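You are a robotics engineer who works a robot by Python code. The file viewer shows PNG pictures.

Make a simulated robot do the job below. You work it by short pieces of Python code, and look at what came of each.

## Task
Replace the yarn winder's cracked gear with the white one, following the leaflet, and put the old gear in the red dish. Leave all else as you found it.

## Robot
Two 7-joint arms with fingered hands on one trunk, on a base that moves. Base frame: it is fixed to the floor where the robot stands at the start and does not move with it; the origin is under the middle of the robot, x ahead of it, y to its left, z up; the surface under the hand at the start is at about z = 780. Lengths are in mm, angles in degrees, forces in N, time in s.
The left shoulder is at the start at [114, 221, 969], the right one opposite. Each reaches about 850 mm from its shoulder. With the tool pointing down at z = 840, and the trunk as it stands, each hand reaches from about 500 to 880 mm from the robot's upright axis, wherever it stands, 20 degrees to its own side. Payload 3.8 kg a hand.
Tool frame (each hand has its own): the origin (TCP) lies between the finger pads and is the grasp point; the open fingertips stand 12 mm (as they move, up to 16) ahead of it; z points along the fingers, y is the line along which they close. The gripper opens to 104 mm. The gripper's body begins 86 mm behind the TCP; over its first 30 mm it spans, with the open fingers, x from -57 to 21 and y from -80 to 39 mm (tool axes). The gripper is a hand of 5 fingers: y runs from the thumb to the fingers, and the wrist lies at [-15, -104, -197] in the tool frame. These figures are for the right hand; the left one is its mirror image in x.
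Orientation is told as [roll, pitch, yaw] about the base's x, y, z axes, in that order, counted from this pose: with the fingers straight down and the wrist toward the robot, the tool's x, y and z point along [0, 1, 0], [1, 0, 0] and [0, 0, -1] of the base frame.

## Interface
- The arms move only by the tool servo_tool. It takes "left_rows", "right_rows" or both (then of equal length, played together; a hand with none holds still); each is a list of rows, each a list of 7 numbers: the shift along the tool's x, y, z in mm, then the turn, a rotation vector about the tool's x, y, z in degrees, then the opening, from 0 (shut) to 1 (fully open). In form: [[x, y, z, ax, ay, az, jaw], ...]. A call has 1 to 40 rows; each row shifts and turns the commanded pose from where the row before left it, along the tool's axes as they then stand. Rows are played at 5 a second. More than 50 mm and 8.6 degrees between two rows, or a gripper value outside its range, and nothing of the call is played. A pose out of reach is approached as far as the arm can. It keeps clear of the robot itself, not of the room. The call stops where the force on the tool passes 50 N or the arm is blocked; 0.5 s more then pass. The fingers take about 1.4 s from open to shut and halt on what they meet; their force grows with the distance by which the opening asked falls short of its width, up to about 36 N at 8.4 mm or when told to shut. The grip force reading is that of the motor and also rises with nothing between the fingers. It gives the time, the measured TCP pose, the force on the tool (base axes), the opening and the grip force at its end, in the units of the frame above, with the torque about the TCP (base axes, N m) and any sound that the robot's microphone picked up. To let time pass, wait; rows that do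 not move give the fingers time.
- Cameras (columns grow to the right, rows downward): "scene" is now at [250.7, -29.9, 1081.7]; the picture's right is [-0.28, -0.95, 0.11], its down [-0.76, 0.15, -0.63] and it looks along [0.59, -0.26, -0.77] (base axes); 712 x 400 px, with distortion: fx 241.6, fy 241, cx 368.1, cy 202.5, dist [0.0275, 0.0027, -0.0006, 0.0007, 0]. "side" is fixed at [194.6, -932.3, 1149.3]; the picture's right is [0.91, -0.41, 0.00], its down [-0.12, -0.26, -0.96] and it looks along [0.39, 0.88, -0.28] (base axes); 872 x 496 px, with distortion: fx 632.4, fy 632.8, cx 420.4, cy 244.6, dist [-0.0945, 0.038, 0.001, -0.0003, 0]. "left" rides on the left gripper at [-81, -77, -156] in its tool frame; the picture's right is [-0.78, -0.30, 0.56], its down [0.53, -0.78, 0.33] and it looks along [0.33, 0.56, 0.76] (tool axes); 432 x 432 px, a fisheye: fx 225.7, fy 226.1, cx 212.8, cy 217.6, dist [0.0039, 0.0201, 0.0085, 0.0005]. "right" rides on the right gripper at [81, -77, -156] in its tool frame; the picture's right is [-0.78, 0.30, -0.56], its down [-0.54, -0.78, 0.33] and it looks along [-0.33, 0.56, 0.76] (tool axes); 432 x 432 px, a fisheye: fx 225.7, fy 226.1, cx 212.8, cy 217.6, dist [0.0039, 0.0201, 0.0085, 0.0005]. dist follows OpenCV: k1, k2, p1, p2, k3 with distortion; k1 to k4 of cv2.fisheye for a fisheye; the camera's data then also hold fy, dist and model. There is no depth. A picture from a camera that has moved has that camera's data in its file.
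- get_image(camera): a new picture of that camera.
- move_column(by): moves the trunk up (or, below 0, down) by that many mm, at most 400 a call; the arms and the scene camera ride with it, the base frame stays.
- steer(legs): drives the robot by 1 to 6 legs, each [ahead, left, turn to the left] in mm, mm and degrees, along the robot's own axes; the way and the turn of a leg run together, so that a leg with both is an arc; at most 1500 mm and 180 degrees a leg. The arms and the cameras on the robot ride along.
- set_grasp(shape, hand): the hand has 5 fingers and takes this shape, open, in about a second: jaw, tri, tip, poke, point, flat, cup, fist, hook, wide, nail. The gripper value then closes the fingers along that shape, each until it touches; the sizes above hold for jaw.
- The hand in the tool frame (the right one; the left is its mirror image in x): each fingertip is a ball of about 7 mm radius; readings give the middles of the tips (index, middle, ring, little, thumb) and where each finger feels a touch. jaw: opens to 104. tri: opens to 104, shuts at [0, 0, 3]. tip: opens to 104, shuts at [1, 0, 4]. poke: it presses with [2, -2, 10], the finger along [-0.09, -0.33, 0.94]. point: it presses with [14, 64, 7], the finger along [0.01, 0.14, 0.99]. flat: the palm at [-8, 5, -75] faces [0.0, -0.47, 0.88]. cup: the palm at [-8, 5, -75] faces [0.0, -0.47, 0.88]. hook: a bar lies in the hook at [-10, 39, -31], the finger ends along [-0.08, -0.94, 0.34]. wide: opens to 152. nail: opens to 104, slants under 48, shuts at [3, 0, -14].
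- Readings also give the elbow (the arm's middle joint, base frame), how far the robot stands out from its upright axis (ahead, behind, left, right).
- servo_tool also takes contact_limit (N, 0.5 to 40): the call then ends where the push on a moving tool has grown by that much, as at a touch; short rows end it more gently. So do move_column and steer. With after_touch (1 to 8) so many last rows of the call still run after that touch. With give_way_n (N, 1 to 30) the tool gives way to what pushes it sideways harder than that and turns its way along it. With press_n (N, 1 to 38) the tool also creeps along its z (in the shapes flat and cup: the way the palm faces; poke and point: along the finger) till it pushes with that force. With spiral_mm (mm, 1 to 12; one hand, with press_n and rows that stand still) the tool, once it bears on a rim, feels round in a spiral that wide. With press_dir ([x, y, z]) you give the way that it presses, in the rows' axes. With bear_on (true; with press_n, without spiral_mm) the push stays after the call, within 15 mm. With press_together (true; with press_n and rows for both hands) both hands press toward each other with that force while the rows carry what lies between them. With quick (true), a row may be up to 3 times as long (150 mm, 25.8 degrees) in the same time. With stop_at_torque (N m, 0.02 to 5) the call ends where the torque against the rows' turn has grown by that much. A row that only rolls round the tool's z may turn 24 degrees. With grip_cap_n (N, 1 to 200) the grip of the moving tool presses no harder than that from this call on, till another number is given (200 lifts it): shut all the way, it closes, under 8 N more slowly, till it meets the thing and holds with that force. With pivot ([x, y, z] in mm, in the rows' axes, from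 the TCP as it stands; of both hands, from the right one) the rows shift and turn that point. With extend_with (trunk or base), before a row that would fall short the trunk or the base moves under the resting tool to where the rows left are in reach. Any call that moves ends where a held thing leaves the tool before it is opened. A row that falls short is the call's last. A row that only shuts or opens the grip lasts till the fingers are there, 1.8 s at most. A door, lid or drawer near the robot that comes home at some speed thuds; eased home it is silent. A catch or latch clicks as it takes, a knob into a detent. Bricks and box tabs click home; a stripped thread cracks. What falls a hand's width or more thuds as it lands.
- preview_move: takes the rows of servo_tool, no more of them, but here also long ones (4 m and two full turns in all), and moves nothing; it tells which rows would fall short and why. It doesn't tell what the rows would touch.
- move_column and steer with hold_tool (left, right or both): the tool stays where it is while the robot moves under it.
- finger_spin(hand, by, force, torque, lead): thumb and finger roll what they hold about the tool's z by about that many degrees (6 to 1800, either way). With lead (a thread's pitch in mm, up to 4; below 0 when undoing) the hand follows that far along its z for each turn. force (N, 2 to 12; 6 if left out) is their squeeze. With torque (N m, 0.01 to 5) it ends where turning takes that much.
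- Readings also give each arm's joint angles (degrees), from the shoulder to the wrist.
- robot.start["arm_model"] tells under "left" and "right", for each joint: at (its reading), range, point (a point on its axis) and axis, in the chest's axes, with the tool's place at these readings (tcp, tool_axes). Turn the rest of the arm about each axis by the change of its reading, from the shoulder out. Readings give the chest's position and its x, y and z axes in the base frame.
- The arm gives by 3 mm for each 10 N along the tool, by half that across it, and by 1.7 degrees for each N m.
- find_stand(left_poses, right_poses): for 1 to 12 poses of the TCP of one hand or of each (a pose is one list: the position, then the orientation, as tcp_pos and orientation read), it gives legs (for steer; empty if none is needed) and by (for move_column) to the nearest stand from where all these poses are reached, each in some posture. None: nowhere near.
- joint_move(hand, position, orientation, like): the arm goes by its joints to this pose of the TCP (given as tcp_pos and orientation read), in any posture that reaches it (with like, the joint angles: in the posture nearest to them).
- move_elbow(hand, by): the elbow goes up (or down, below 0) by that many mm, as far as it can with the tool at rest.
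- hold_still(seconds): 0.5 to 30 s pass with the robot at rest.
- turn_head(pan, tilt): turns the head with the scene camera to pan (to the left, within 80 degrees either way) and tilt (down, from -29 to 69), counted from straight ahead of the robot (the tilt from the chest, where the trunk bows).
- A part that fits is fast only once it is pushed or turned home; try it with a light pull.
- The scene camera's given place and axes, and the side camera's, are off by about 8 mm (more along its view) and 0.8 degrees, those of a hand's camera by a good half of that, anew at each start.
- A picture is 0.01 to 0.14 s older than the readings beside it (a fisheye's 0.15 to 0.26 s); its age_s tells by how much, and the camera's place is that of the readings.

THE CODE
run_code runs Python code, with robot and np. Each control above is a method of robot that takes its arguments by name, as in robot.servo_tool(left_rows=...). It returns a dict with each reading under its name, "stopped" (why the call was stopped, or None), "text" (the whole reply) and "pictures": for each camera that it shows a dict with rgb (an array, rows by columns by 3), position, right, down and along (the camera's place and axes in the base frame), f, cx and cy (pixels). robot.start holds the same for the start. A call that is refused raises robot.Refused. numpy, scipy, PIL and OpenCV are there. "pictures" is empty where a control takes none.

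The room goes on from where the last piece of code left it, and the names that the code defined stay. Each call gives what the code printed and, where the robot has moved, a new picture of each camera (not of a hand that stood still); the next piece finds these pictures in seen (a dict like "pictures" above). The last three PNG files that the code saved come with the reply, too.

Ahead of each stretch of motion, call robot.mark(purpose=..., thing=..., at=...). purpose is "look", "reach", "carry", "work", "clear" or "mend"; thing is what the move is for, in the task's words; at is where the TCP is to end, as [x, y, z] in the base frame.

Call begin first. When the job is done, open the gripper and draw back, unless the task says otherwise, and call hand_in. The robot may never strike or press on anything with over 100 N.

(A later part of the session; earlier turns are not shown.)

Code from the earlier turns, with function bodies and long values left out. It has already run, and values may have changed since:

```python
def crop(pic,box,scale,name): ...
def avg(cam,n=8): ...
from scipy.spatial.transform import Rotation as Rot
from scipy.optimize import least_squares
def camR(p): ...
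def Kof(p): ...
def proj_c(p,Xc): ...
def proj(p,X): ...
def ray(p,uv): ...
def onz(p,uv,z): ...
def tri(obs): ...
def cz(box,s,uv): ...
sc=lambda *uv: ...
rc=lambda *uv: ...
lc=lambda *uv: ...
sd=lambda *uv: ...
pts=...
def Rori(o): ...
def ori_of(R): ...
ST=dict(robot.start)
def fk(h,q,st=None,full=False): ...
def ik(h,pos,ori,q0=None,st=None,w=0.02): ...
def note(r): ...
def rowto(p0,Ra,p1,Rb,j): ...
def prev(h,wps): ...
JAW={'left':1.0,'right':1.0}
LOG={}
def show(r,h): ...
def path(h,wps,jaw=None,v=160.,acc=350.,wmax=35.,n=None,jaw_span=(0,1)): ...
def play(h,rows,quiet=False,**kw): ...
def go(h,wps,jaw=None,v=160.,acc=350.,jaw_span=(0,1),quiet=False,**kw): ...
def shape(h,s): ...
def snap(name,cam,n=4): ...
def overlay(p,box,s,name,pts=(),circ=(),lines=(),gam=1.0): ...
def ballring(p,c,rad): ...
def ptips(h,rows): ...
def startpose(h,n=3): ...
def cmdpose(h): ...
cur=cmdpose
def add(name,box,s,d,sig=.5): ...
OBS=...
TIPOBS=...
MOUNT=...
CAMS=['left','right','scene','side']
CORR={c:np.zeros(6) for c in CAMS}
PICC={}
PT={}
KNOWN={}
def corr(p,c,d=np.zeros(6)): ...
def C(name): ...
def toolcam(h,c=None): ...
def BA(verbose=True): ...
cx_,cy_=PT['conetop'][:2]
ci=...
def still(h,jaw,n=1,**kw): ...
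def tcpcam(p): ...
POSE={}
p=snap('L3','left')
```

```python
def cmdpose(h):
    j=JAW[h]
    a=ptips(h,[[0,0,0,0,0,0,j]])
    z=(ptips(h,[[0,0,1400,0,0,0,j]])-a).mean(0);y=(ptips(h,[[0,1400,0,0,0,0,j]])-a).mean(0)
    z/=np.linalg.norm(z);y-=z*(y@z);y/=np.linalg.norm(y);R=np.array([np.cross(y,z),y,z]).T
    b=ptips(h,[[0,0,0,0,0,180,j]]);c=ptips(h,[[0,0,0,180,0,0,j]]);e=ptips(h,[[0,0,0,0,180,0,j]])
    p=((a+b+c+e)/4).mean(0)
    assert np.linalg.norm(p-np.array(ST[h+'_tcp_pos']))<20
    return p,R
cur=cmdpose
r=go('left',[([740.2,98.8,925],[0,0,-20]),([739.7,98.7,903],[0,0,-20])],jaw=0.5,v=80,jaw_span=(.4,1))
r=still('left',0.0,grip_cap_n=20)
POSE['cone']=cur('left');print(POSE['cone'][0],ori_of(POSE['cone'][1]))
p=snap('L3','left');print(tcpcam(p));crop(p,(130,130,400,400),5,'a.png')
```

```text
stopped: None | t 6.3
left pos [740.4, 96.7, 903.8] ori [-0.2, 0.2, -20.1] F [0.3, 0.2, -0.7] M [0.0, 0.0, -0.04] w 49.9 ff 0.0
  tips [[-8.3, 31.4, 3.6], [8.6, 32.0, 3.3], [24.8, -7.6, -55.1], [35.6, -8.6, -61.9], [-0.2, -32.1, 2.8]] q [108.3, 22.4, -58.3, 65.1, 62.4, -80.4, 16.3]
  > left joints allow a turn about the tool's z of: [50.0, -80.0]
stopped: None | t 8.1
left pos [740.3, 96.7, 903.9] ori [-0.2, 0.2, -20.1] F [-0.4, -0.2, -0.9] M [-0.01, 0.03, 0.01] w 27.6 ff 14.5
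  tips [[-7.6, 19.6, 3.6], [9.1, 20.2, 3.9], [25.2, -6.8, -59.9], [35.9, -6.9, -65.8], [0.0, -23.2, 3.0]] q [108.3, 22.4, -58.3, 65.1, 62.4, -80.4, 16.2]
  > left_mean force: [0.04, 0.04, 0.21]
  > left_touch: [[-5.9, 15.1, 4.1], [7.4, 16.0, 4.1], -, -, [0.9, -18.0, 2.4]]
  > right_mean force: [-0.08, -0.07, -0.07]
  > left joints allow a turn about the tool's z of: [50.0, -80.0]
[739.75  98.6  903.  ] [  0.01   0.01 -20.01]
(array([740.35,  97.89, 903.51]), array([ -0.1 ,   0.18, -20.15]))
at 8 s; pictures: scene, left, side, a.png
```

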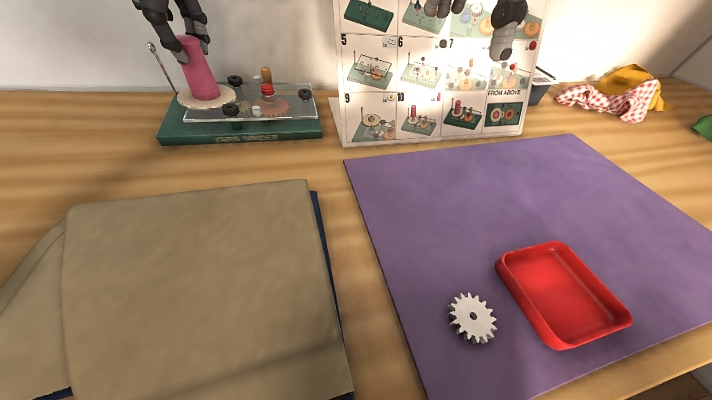

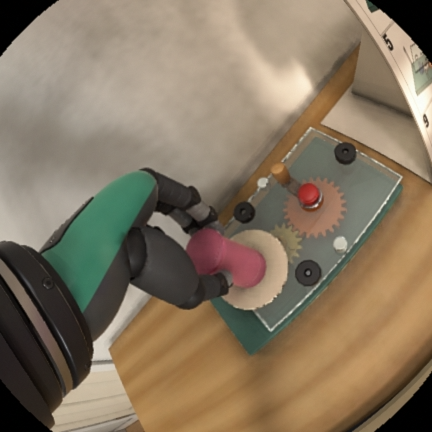

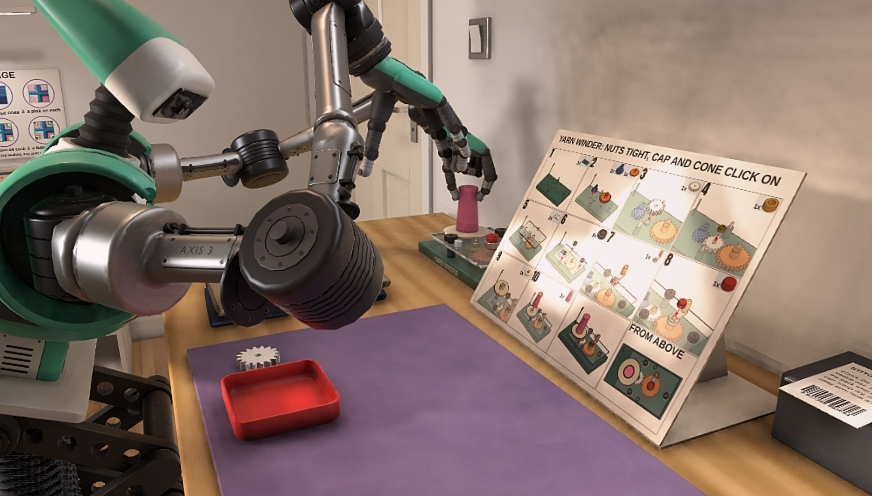

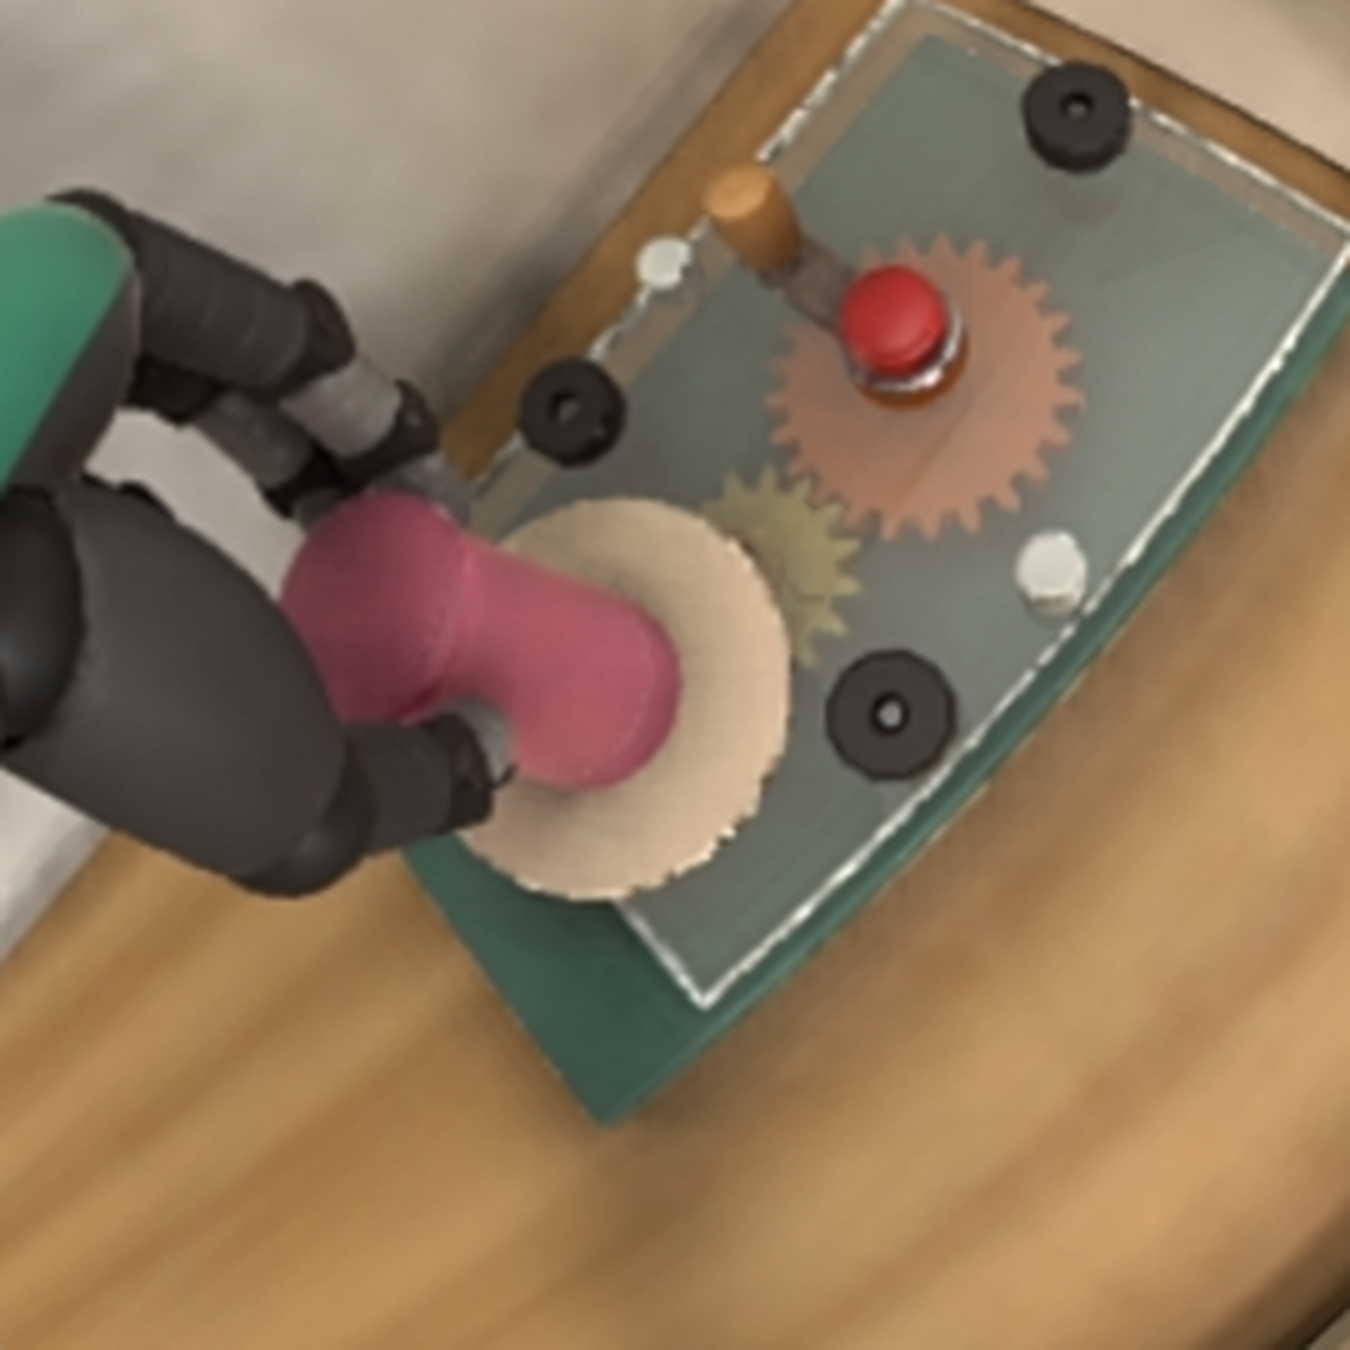

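```python
robot.mark(purpose='work',thing='pink cone',at=[740,99,913])
r=play('left',[[0,0,-2,0,0,0,0]]*5,contact_limit=22)
p=snap('L4','left');print(tcpcam(p));crop(p,(130,130,400,400),4,'a.png')
p=snap('D4','side');crop(p,(410,150,520,300),8,'b.png')
```

```text
stopped: None | t 9.4
left pos [741.0, 98.2, 911.2] ori [-0.2, 0.2, -20.1] F [1.1, -0.3, -0.5] M [0.02, 0.01, -0.02] w 25.8 ff 19.7
  tips [[-9.1, 19.3, 3.2], [7.7, 20.4, 3.6], [25.4, -3.6, -66.1], [37.3, -5.8, -70.7], [0.0, -23.2, 3.0]] q [109.2, 22.1, -57.9, 64.4, 62.6, -81.2, 15.8]
  > left_touch: [[-6.7, 15.6, 4.6], [5.9, 14.9, 4.0], -, -, [1.4, -18.6, 2.3]]
  > left joints allow a turn about the tool's z of: [50.0, -80.0]
(array([739.68, 100.04, 912.62]), array([ -0.11,   0.32, -20.13]))
at 10 s; pictures: scene, left, side, a.png, b.png
```

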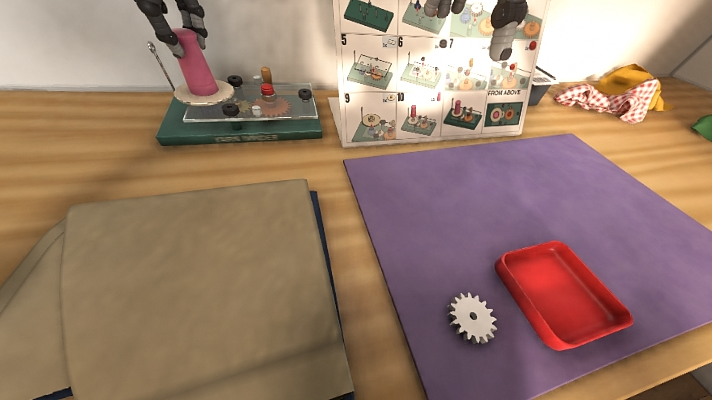

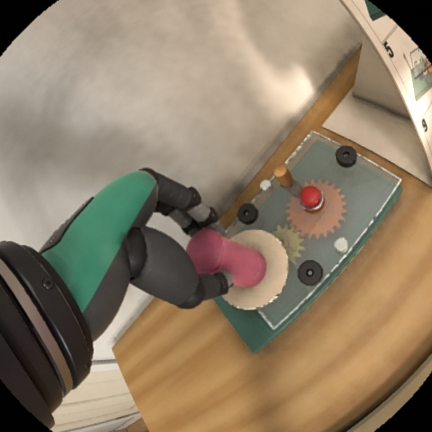

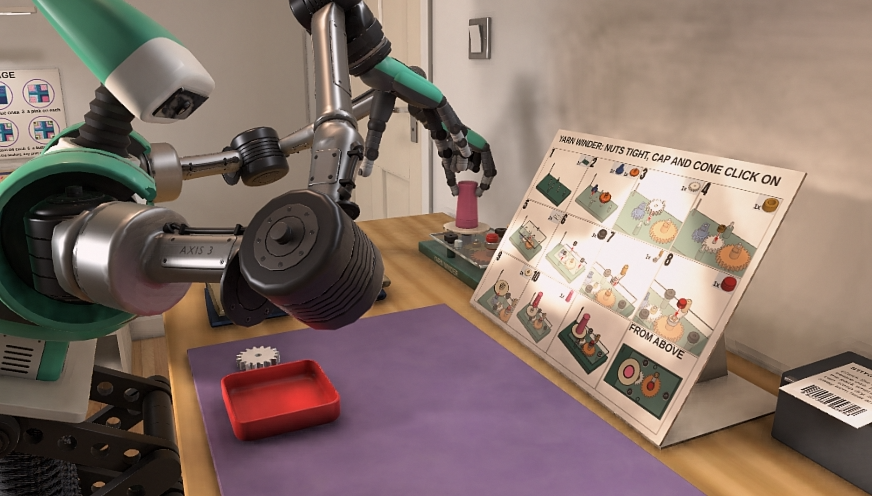

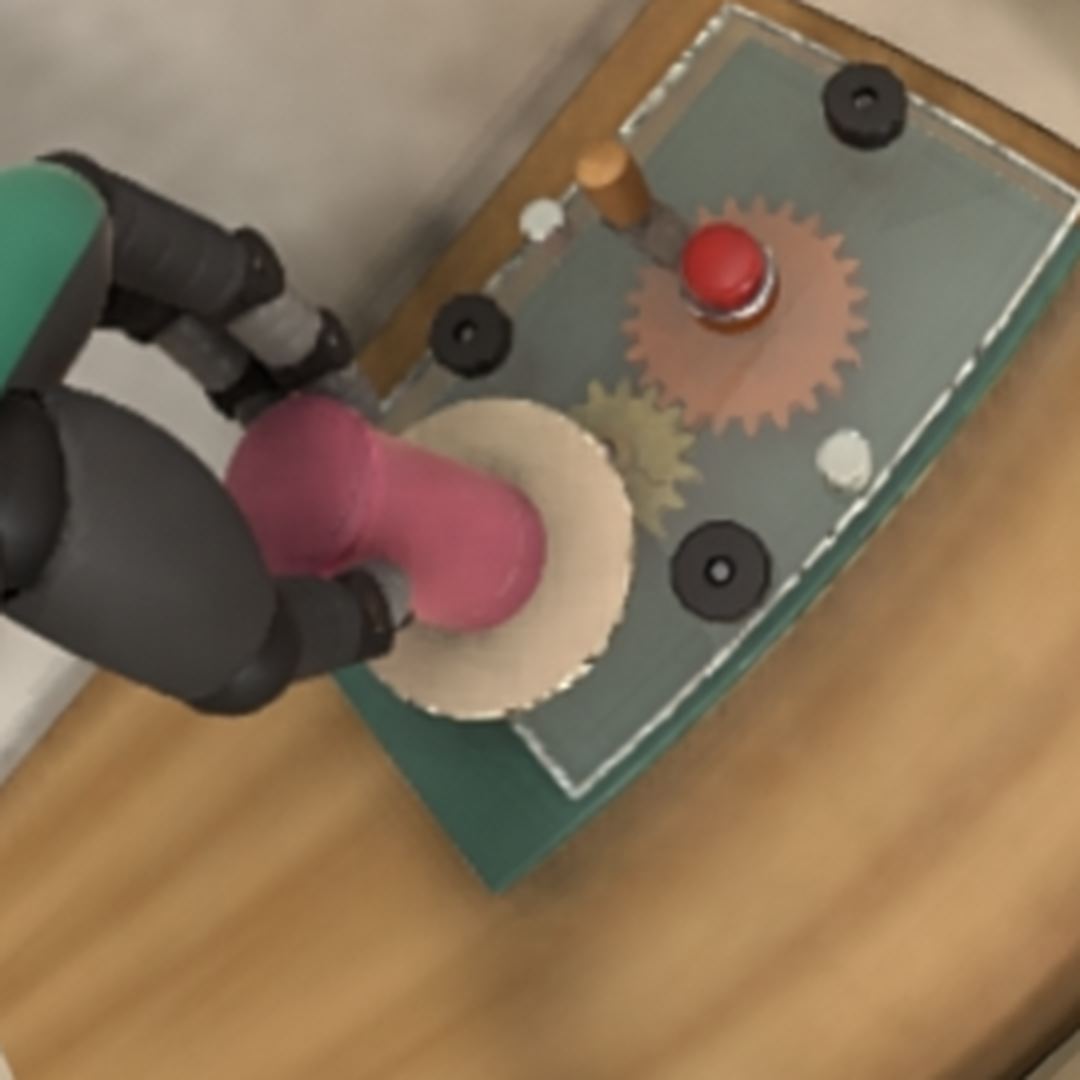

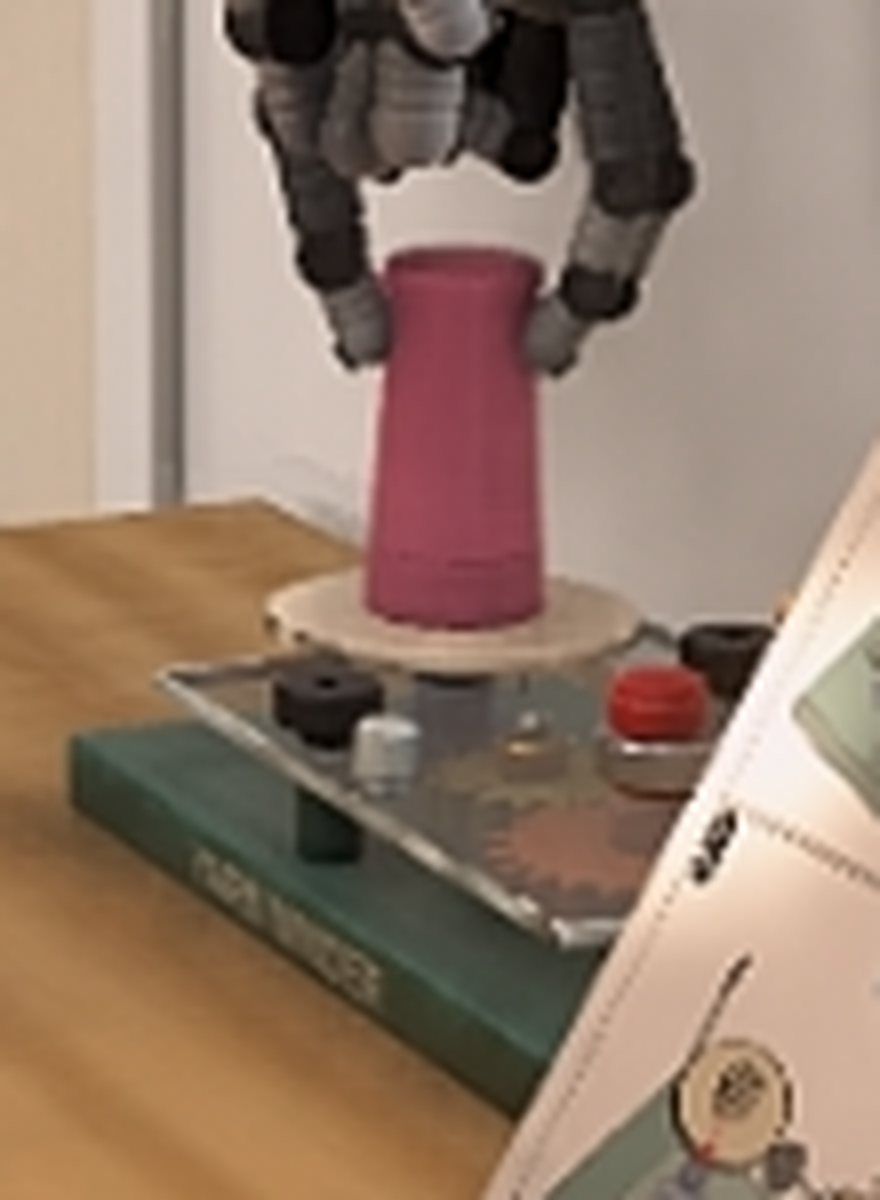

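```python
robot.mark(purpose='carry',thing='pink cone with its disc',at=[770,350,855])
wp=[([739.7,98.7,935],[0,0,-20]),([735,105,952],[0,0,-20]),([705,170,955],[0,0,-17]),([720,270,930],[0,0,-12]),([765,345,885],[0,0,-10]),([770,350,866],[0,0,-10])]
print(prev('left',wp))
r=go('left',wp,v=150)
p=snap('L5','left');print(tcpcam(p));crop(p,(130,30,432,400),4,'a.png')
p=snap('S5','scene',8);crop(p,(0,20,340,160),5,'b.png')
p=snap('D5','side',8);crop(p,(340,170,520,300),8,'c.png')
```

```text
every row is in reach
left fingertips at the last pose, as now bent (base frame): [[787.0, 337.0, 862.0], [791.0, 354.0, 862.0], [770.0, 375.0, 932.0], [771.0, 387.0, 937.0], [747.0, 354.0, 863.0]]
stopped: None | t 12.8
left pos [769.2, 350.3, 865.8] ori [0.0, -0.2, -9.9] F [-0.2, 0.2, -0.4] M [0.01, 0.02, 0.03] w 25.1 ff 19.5
  tips [[-10.4, 18.4, 3.5], [7.7, 20.4, 3.6], [25.4, -3.6, -66.1], [37.3, -5.8, -70.7], [-0.9, -22.9, 3.5]] q [104.5, 38.8, -52.6, 51.1, 66.3, -74.1, -4.3]
  > left_touch: [[-8.8, 14.7, 4.0], [6.5, 16.3, 3.3], -, -, [0.6, -18.6, 3.5]]
  > left joints allow a turn about the tool's z of: [20.0, -80.0]
(array([768.91, 350.63, 866.68]), array([  0.07,  -0.21, -10.01]))
at 13 s; pictures: scene, left, side, a.png, b.png, c.png
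```

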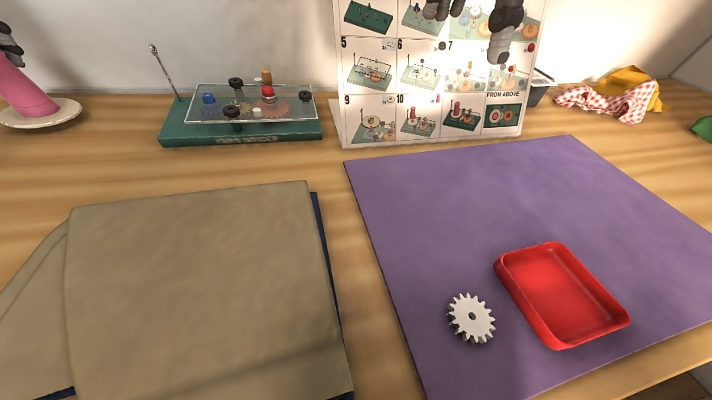

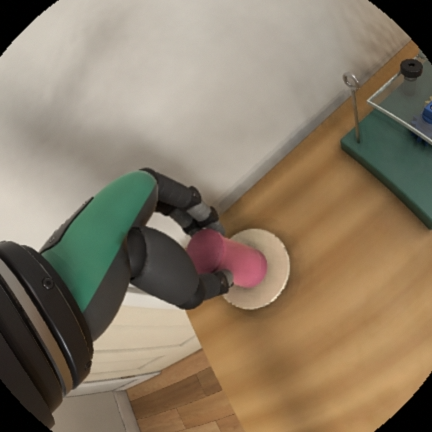

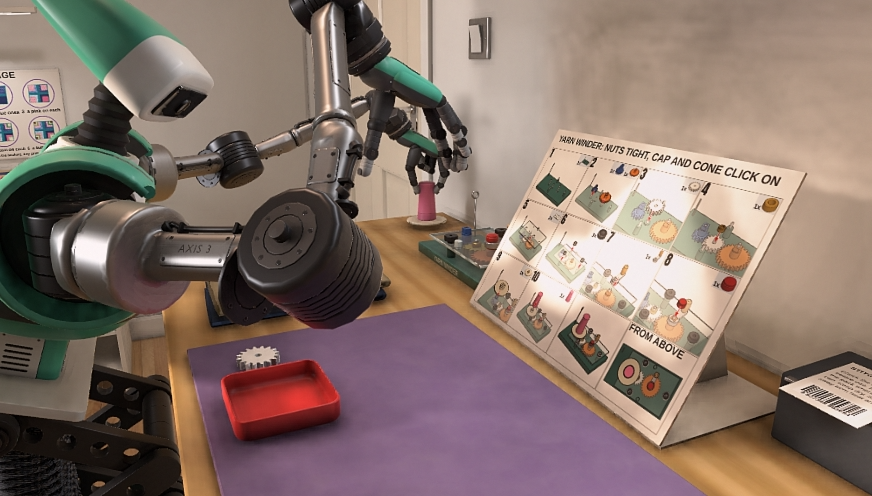

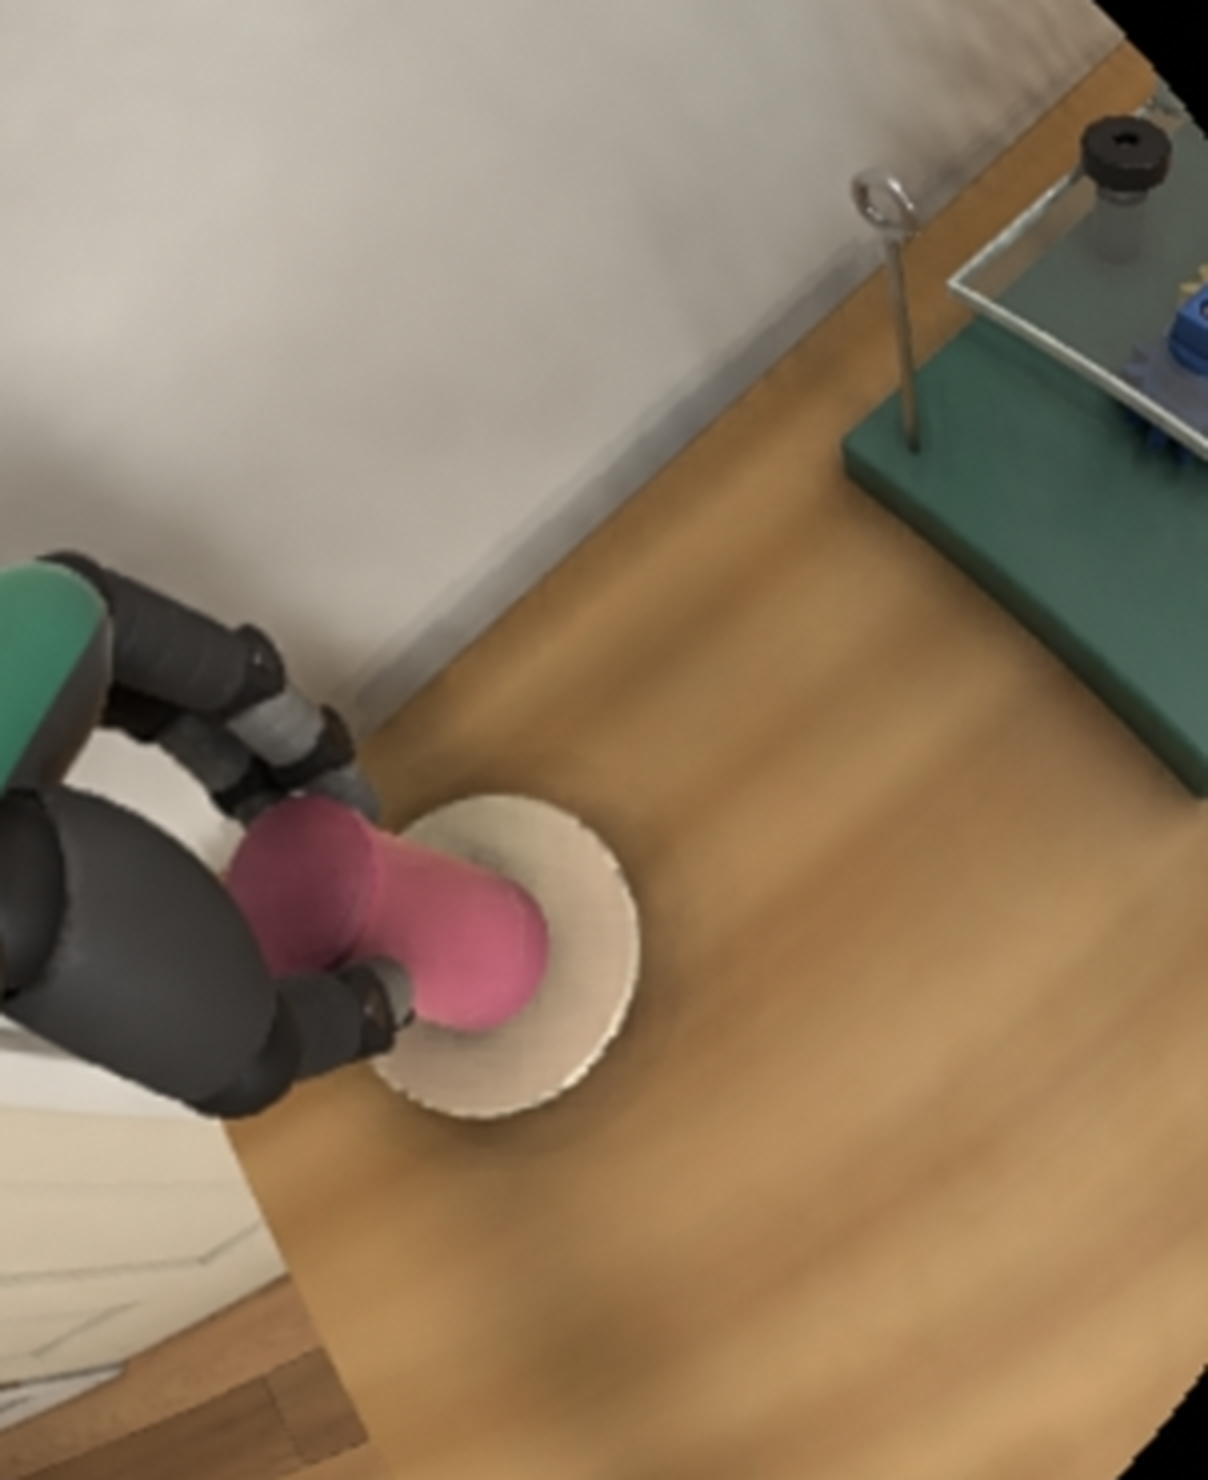

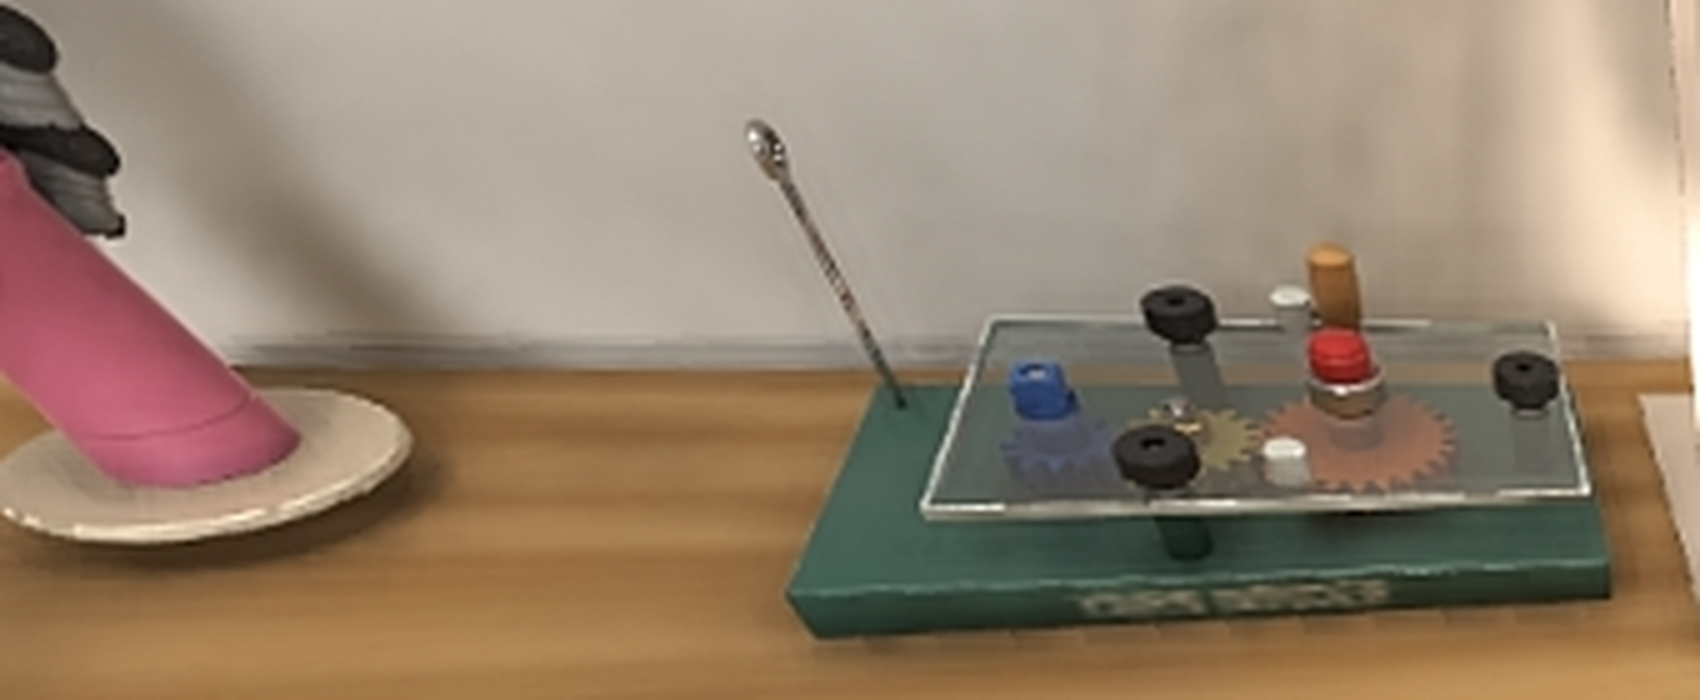

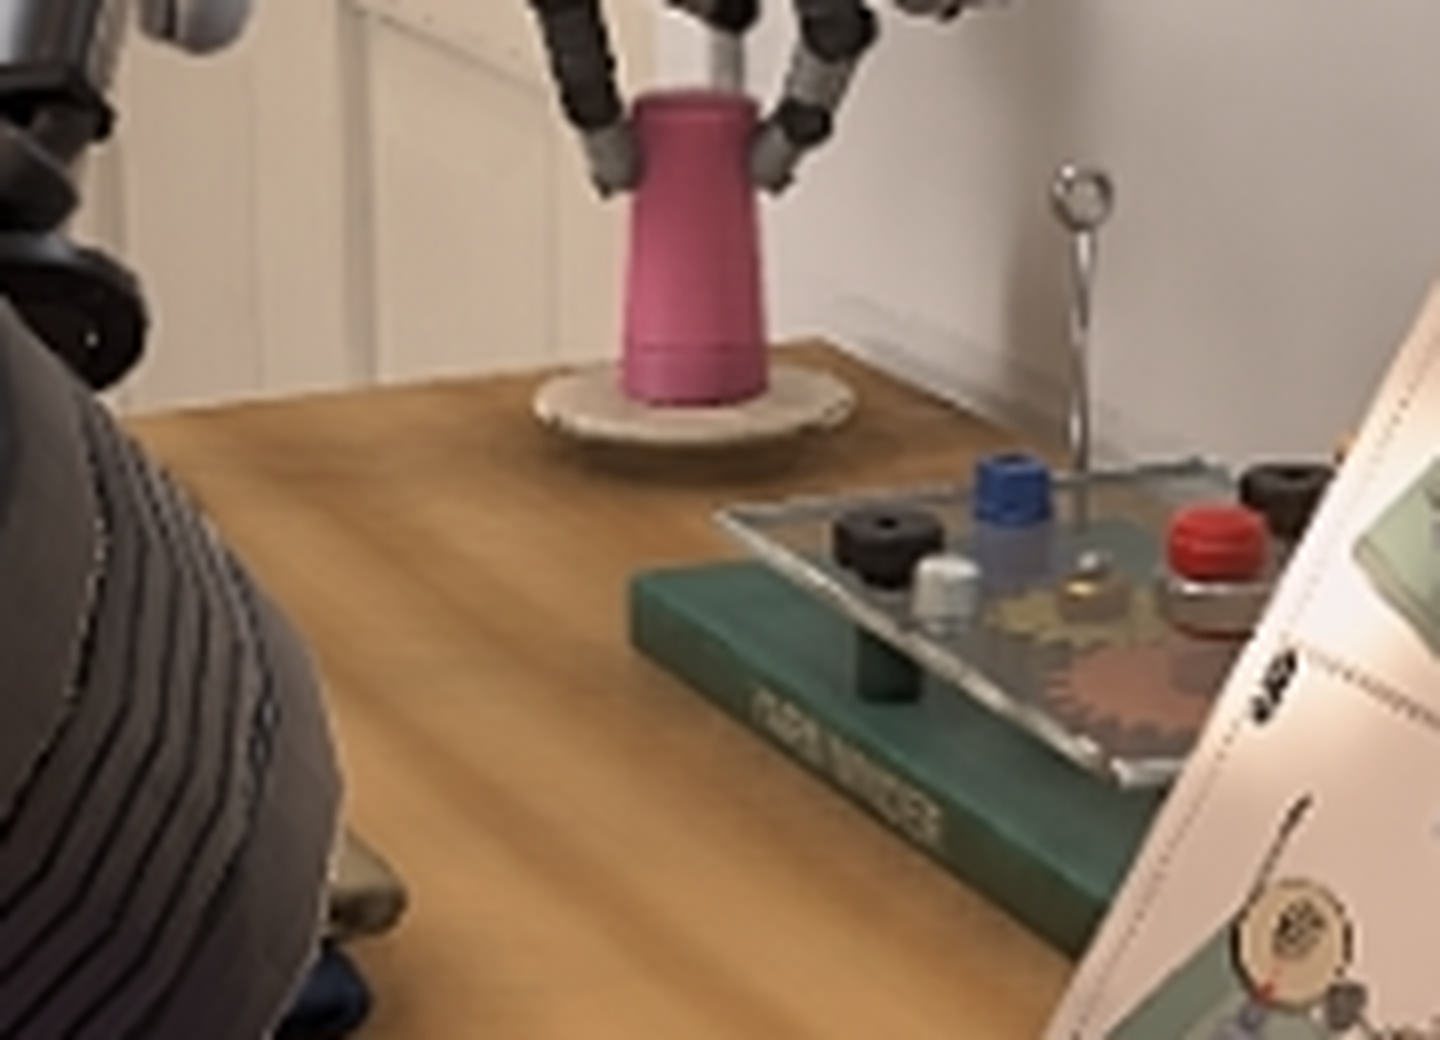

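```python
r=play('left',[[0,0,3,0,0,0,0]]*3+[[0,0,1.5,0,0,0,0]]*7,contact_limit=2.5)
POSE['conepark']=cur('left');print(POSE['conepark'][0],ori_of(POSE['conepark'][1]))
p=snap('L6','left');print(tcpcam(p))
p=snap('D6','side',4);crop(p,(380,170,480,250),10,'c.png')
```

```text
stopped: stopped in row 7 (left hand): the force on the tool changed by as much as was asked; the commanded pose now lies on the row's line, as far along as the tool got | t 14.8
left pos [771.4, 349.8, 855.2] ori [0.1, -0.2, -9.9] F [-0.1, 0.0, -0.8] M [-0.01, -0.02, -0.01] w 25.2 ff 20.2
  tips [[-10.4, 18.4, 3.5], [9.4, 19.9, 4.6], [25.4, -3.6, -66.1], [37.3, -5.8, -70.7], [-0.9, -22.9, 3.5]] q [103.1, 38.9, -52.4, 51.5, 66.1, -73.0, -4.2]
  > left_touch: [[-8.1, 14.7, 4.2], [6.8, 16.5, 4.7], -, -, [-0.1, -18.3, 3.1]]
  > left joints allow a turn about the tool's z of: [20.0, -80.0]
  > stopped in row 7 (left hand): the force on the tool changed by as much as was asked; the commanded pose now lies on the row's line, as far along as the tool got
[770.  349.9 855. ] [ -0.     0.01 -10.  ]
(array([770.51, 349.17, 853.88]), array([  0.03,  -0.1 , -10.01]))
at 15 s; pictures: scene, left, side, c.png
```

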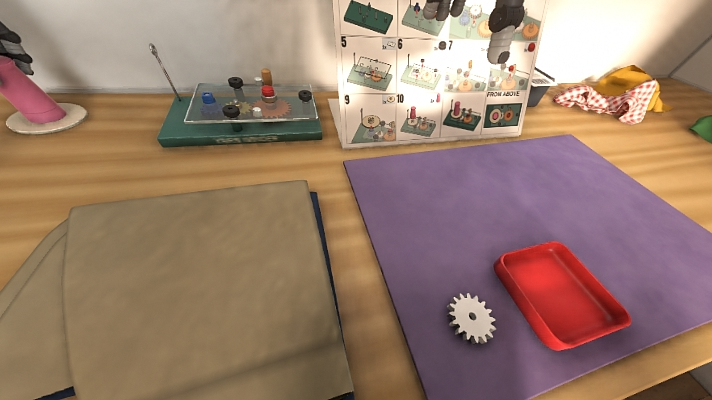

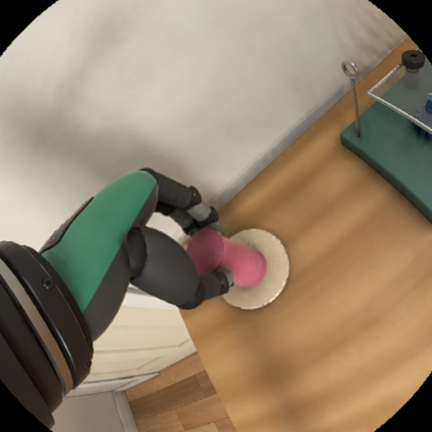

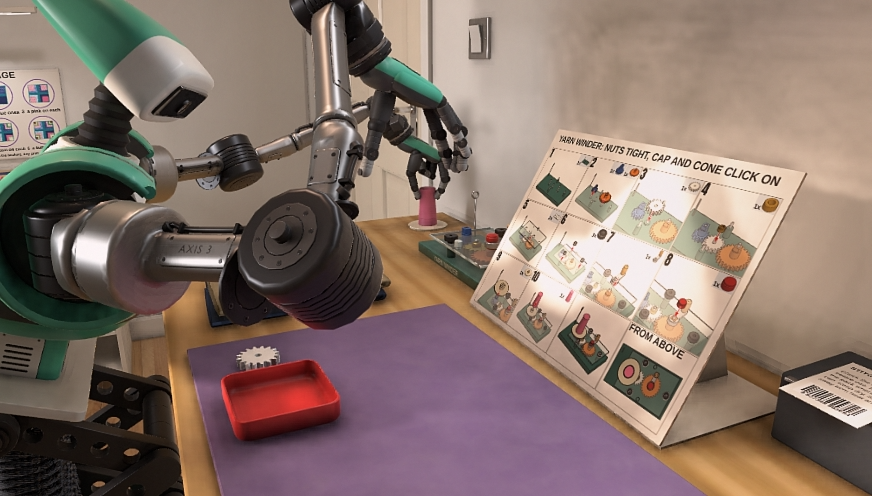

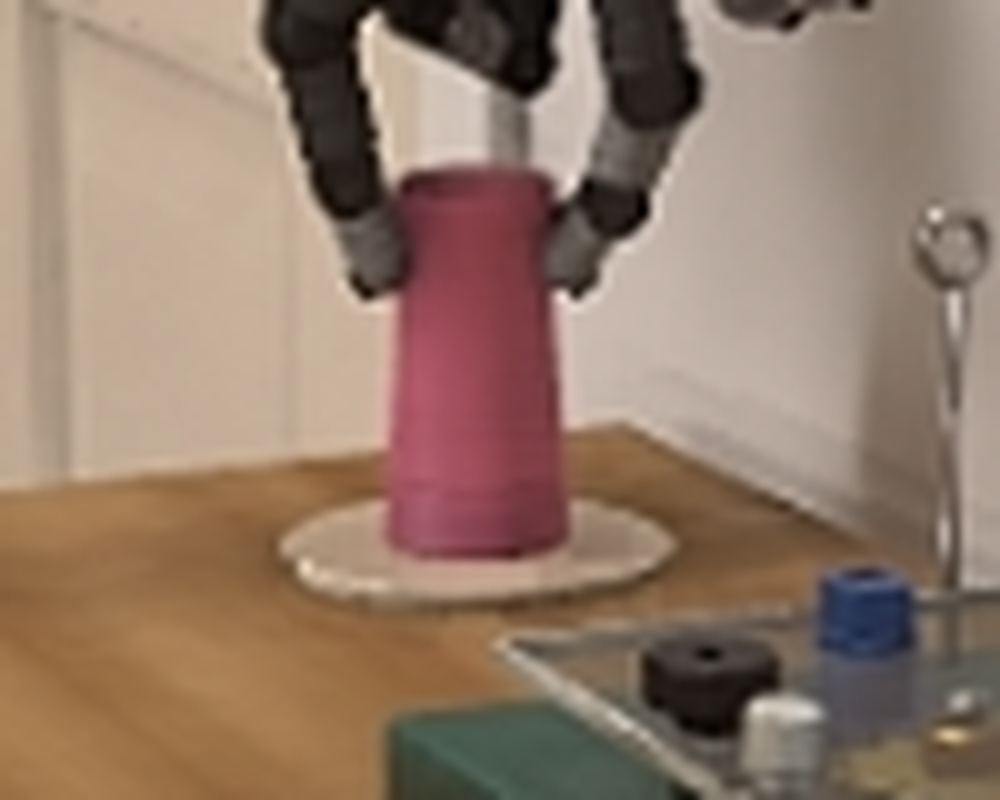

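```python
robot.mark(purpose='clear',thing='pink cone with its disc',at=[770,350,890])
r=still('left',0.48,quiet=True)
p=snap('L7','left')
robot.mark(purpose='reach',thing='red cap',at=[736,-2,847])
wp=[([770,350,880],[0,0,-10]),([760,335,897],[0,0,-12]),([715,210,910],[0,0,-27]),([715,70,905],[0,0,-47]),([736.3,-2.3,885],[0,0,-55])]
print(prev('left',wp))
r=go('left',wp,jaw=0.37,v=170,jaw_span=(.4,.9))
p=snap('L8','left');print(tcpcam(p));crop(p,(130,130,400,400),5,'a.png')
p=snap('S8','scene',8);crop(p,(150,20,340,160),7,'b.png')
```

```text
every row is in reach
left fingertips at the last pose, as now bent (base frame): [[748.0, -34.0, 881.0], [762.0, -23.0, 881.0], [753.0, 18.0, 940.0], [762.0, 25.0, 948.0], [718.0, 25.0, 882.0]]
stopped: None | t 19.9
left pos [736.4, -2.6, 883.2] ori [-0.1, 0.0, -54.7] F [-0.7, -0.8, -0.2] M [-0.01, 0.02, 0.0] w 39.7 ff 0.0
  tips [[-9.2, 26.2, 3.4], [9.6, 26.7, 4.0], [24.6, -6.5, -55.8], [35.7, -8.0, -61.6], [-0.2, -26.8, 2.3]] q [109.0, 5.7, -53.2, 43.1, 74.6, -77.8, -22.9]
  > left joints allow a turn about the tool's z of: [10.0, -100.0]
(array([734.54,  -4.13, 884.22]), array([ -0.09,   0.19, -54.99]))
at 20 s; pictures: scene, left, side, a.png, b.png
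```

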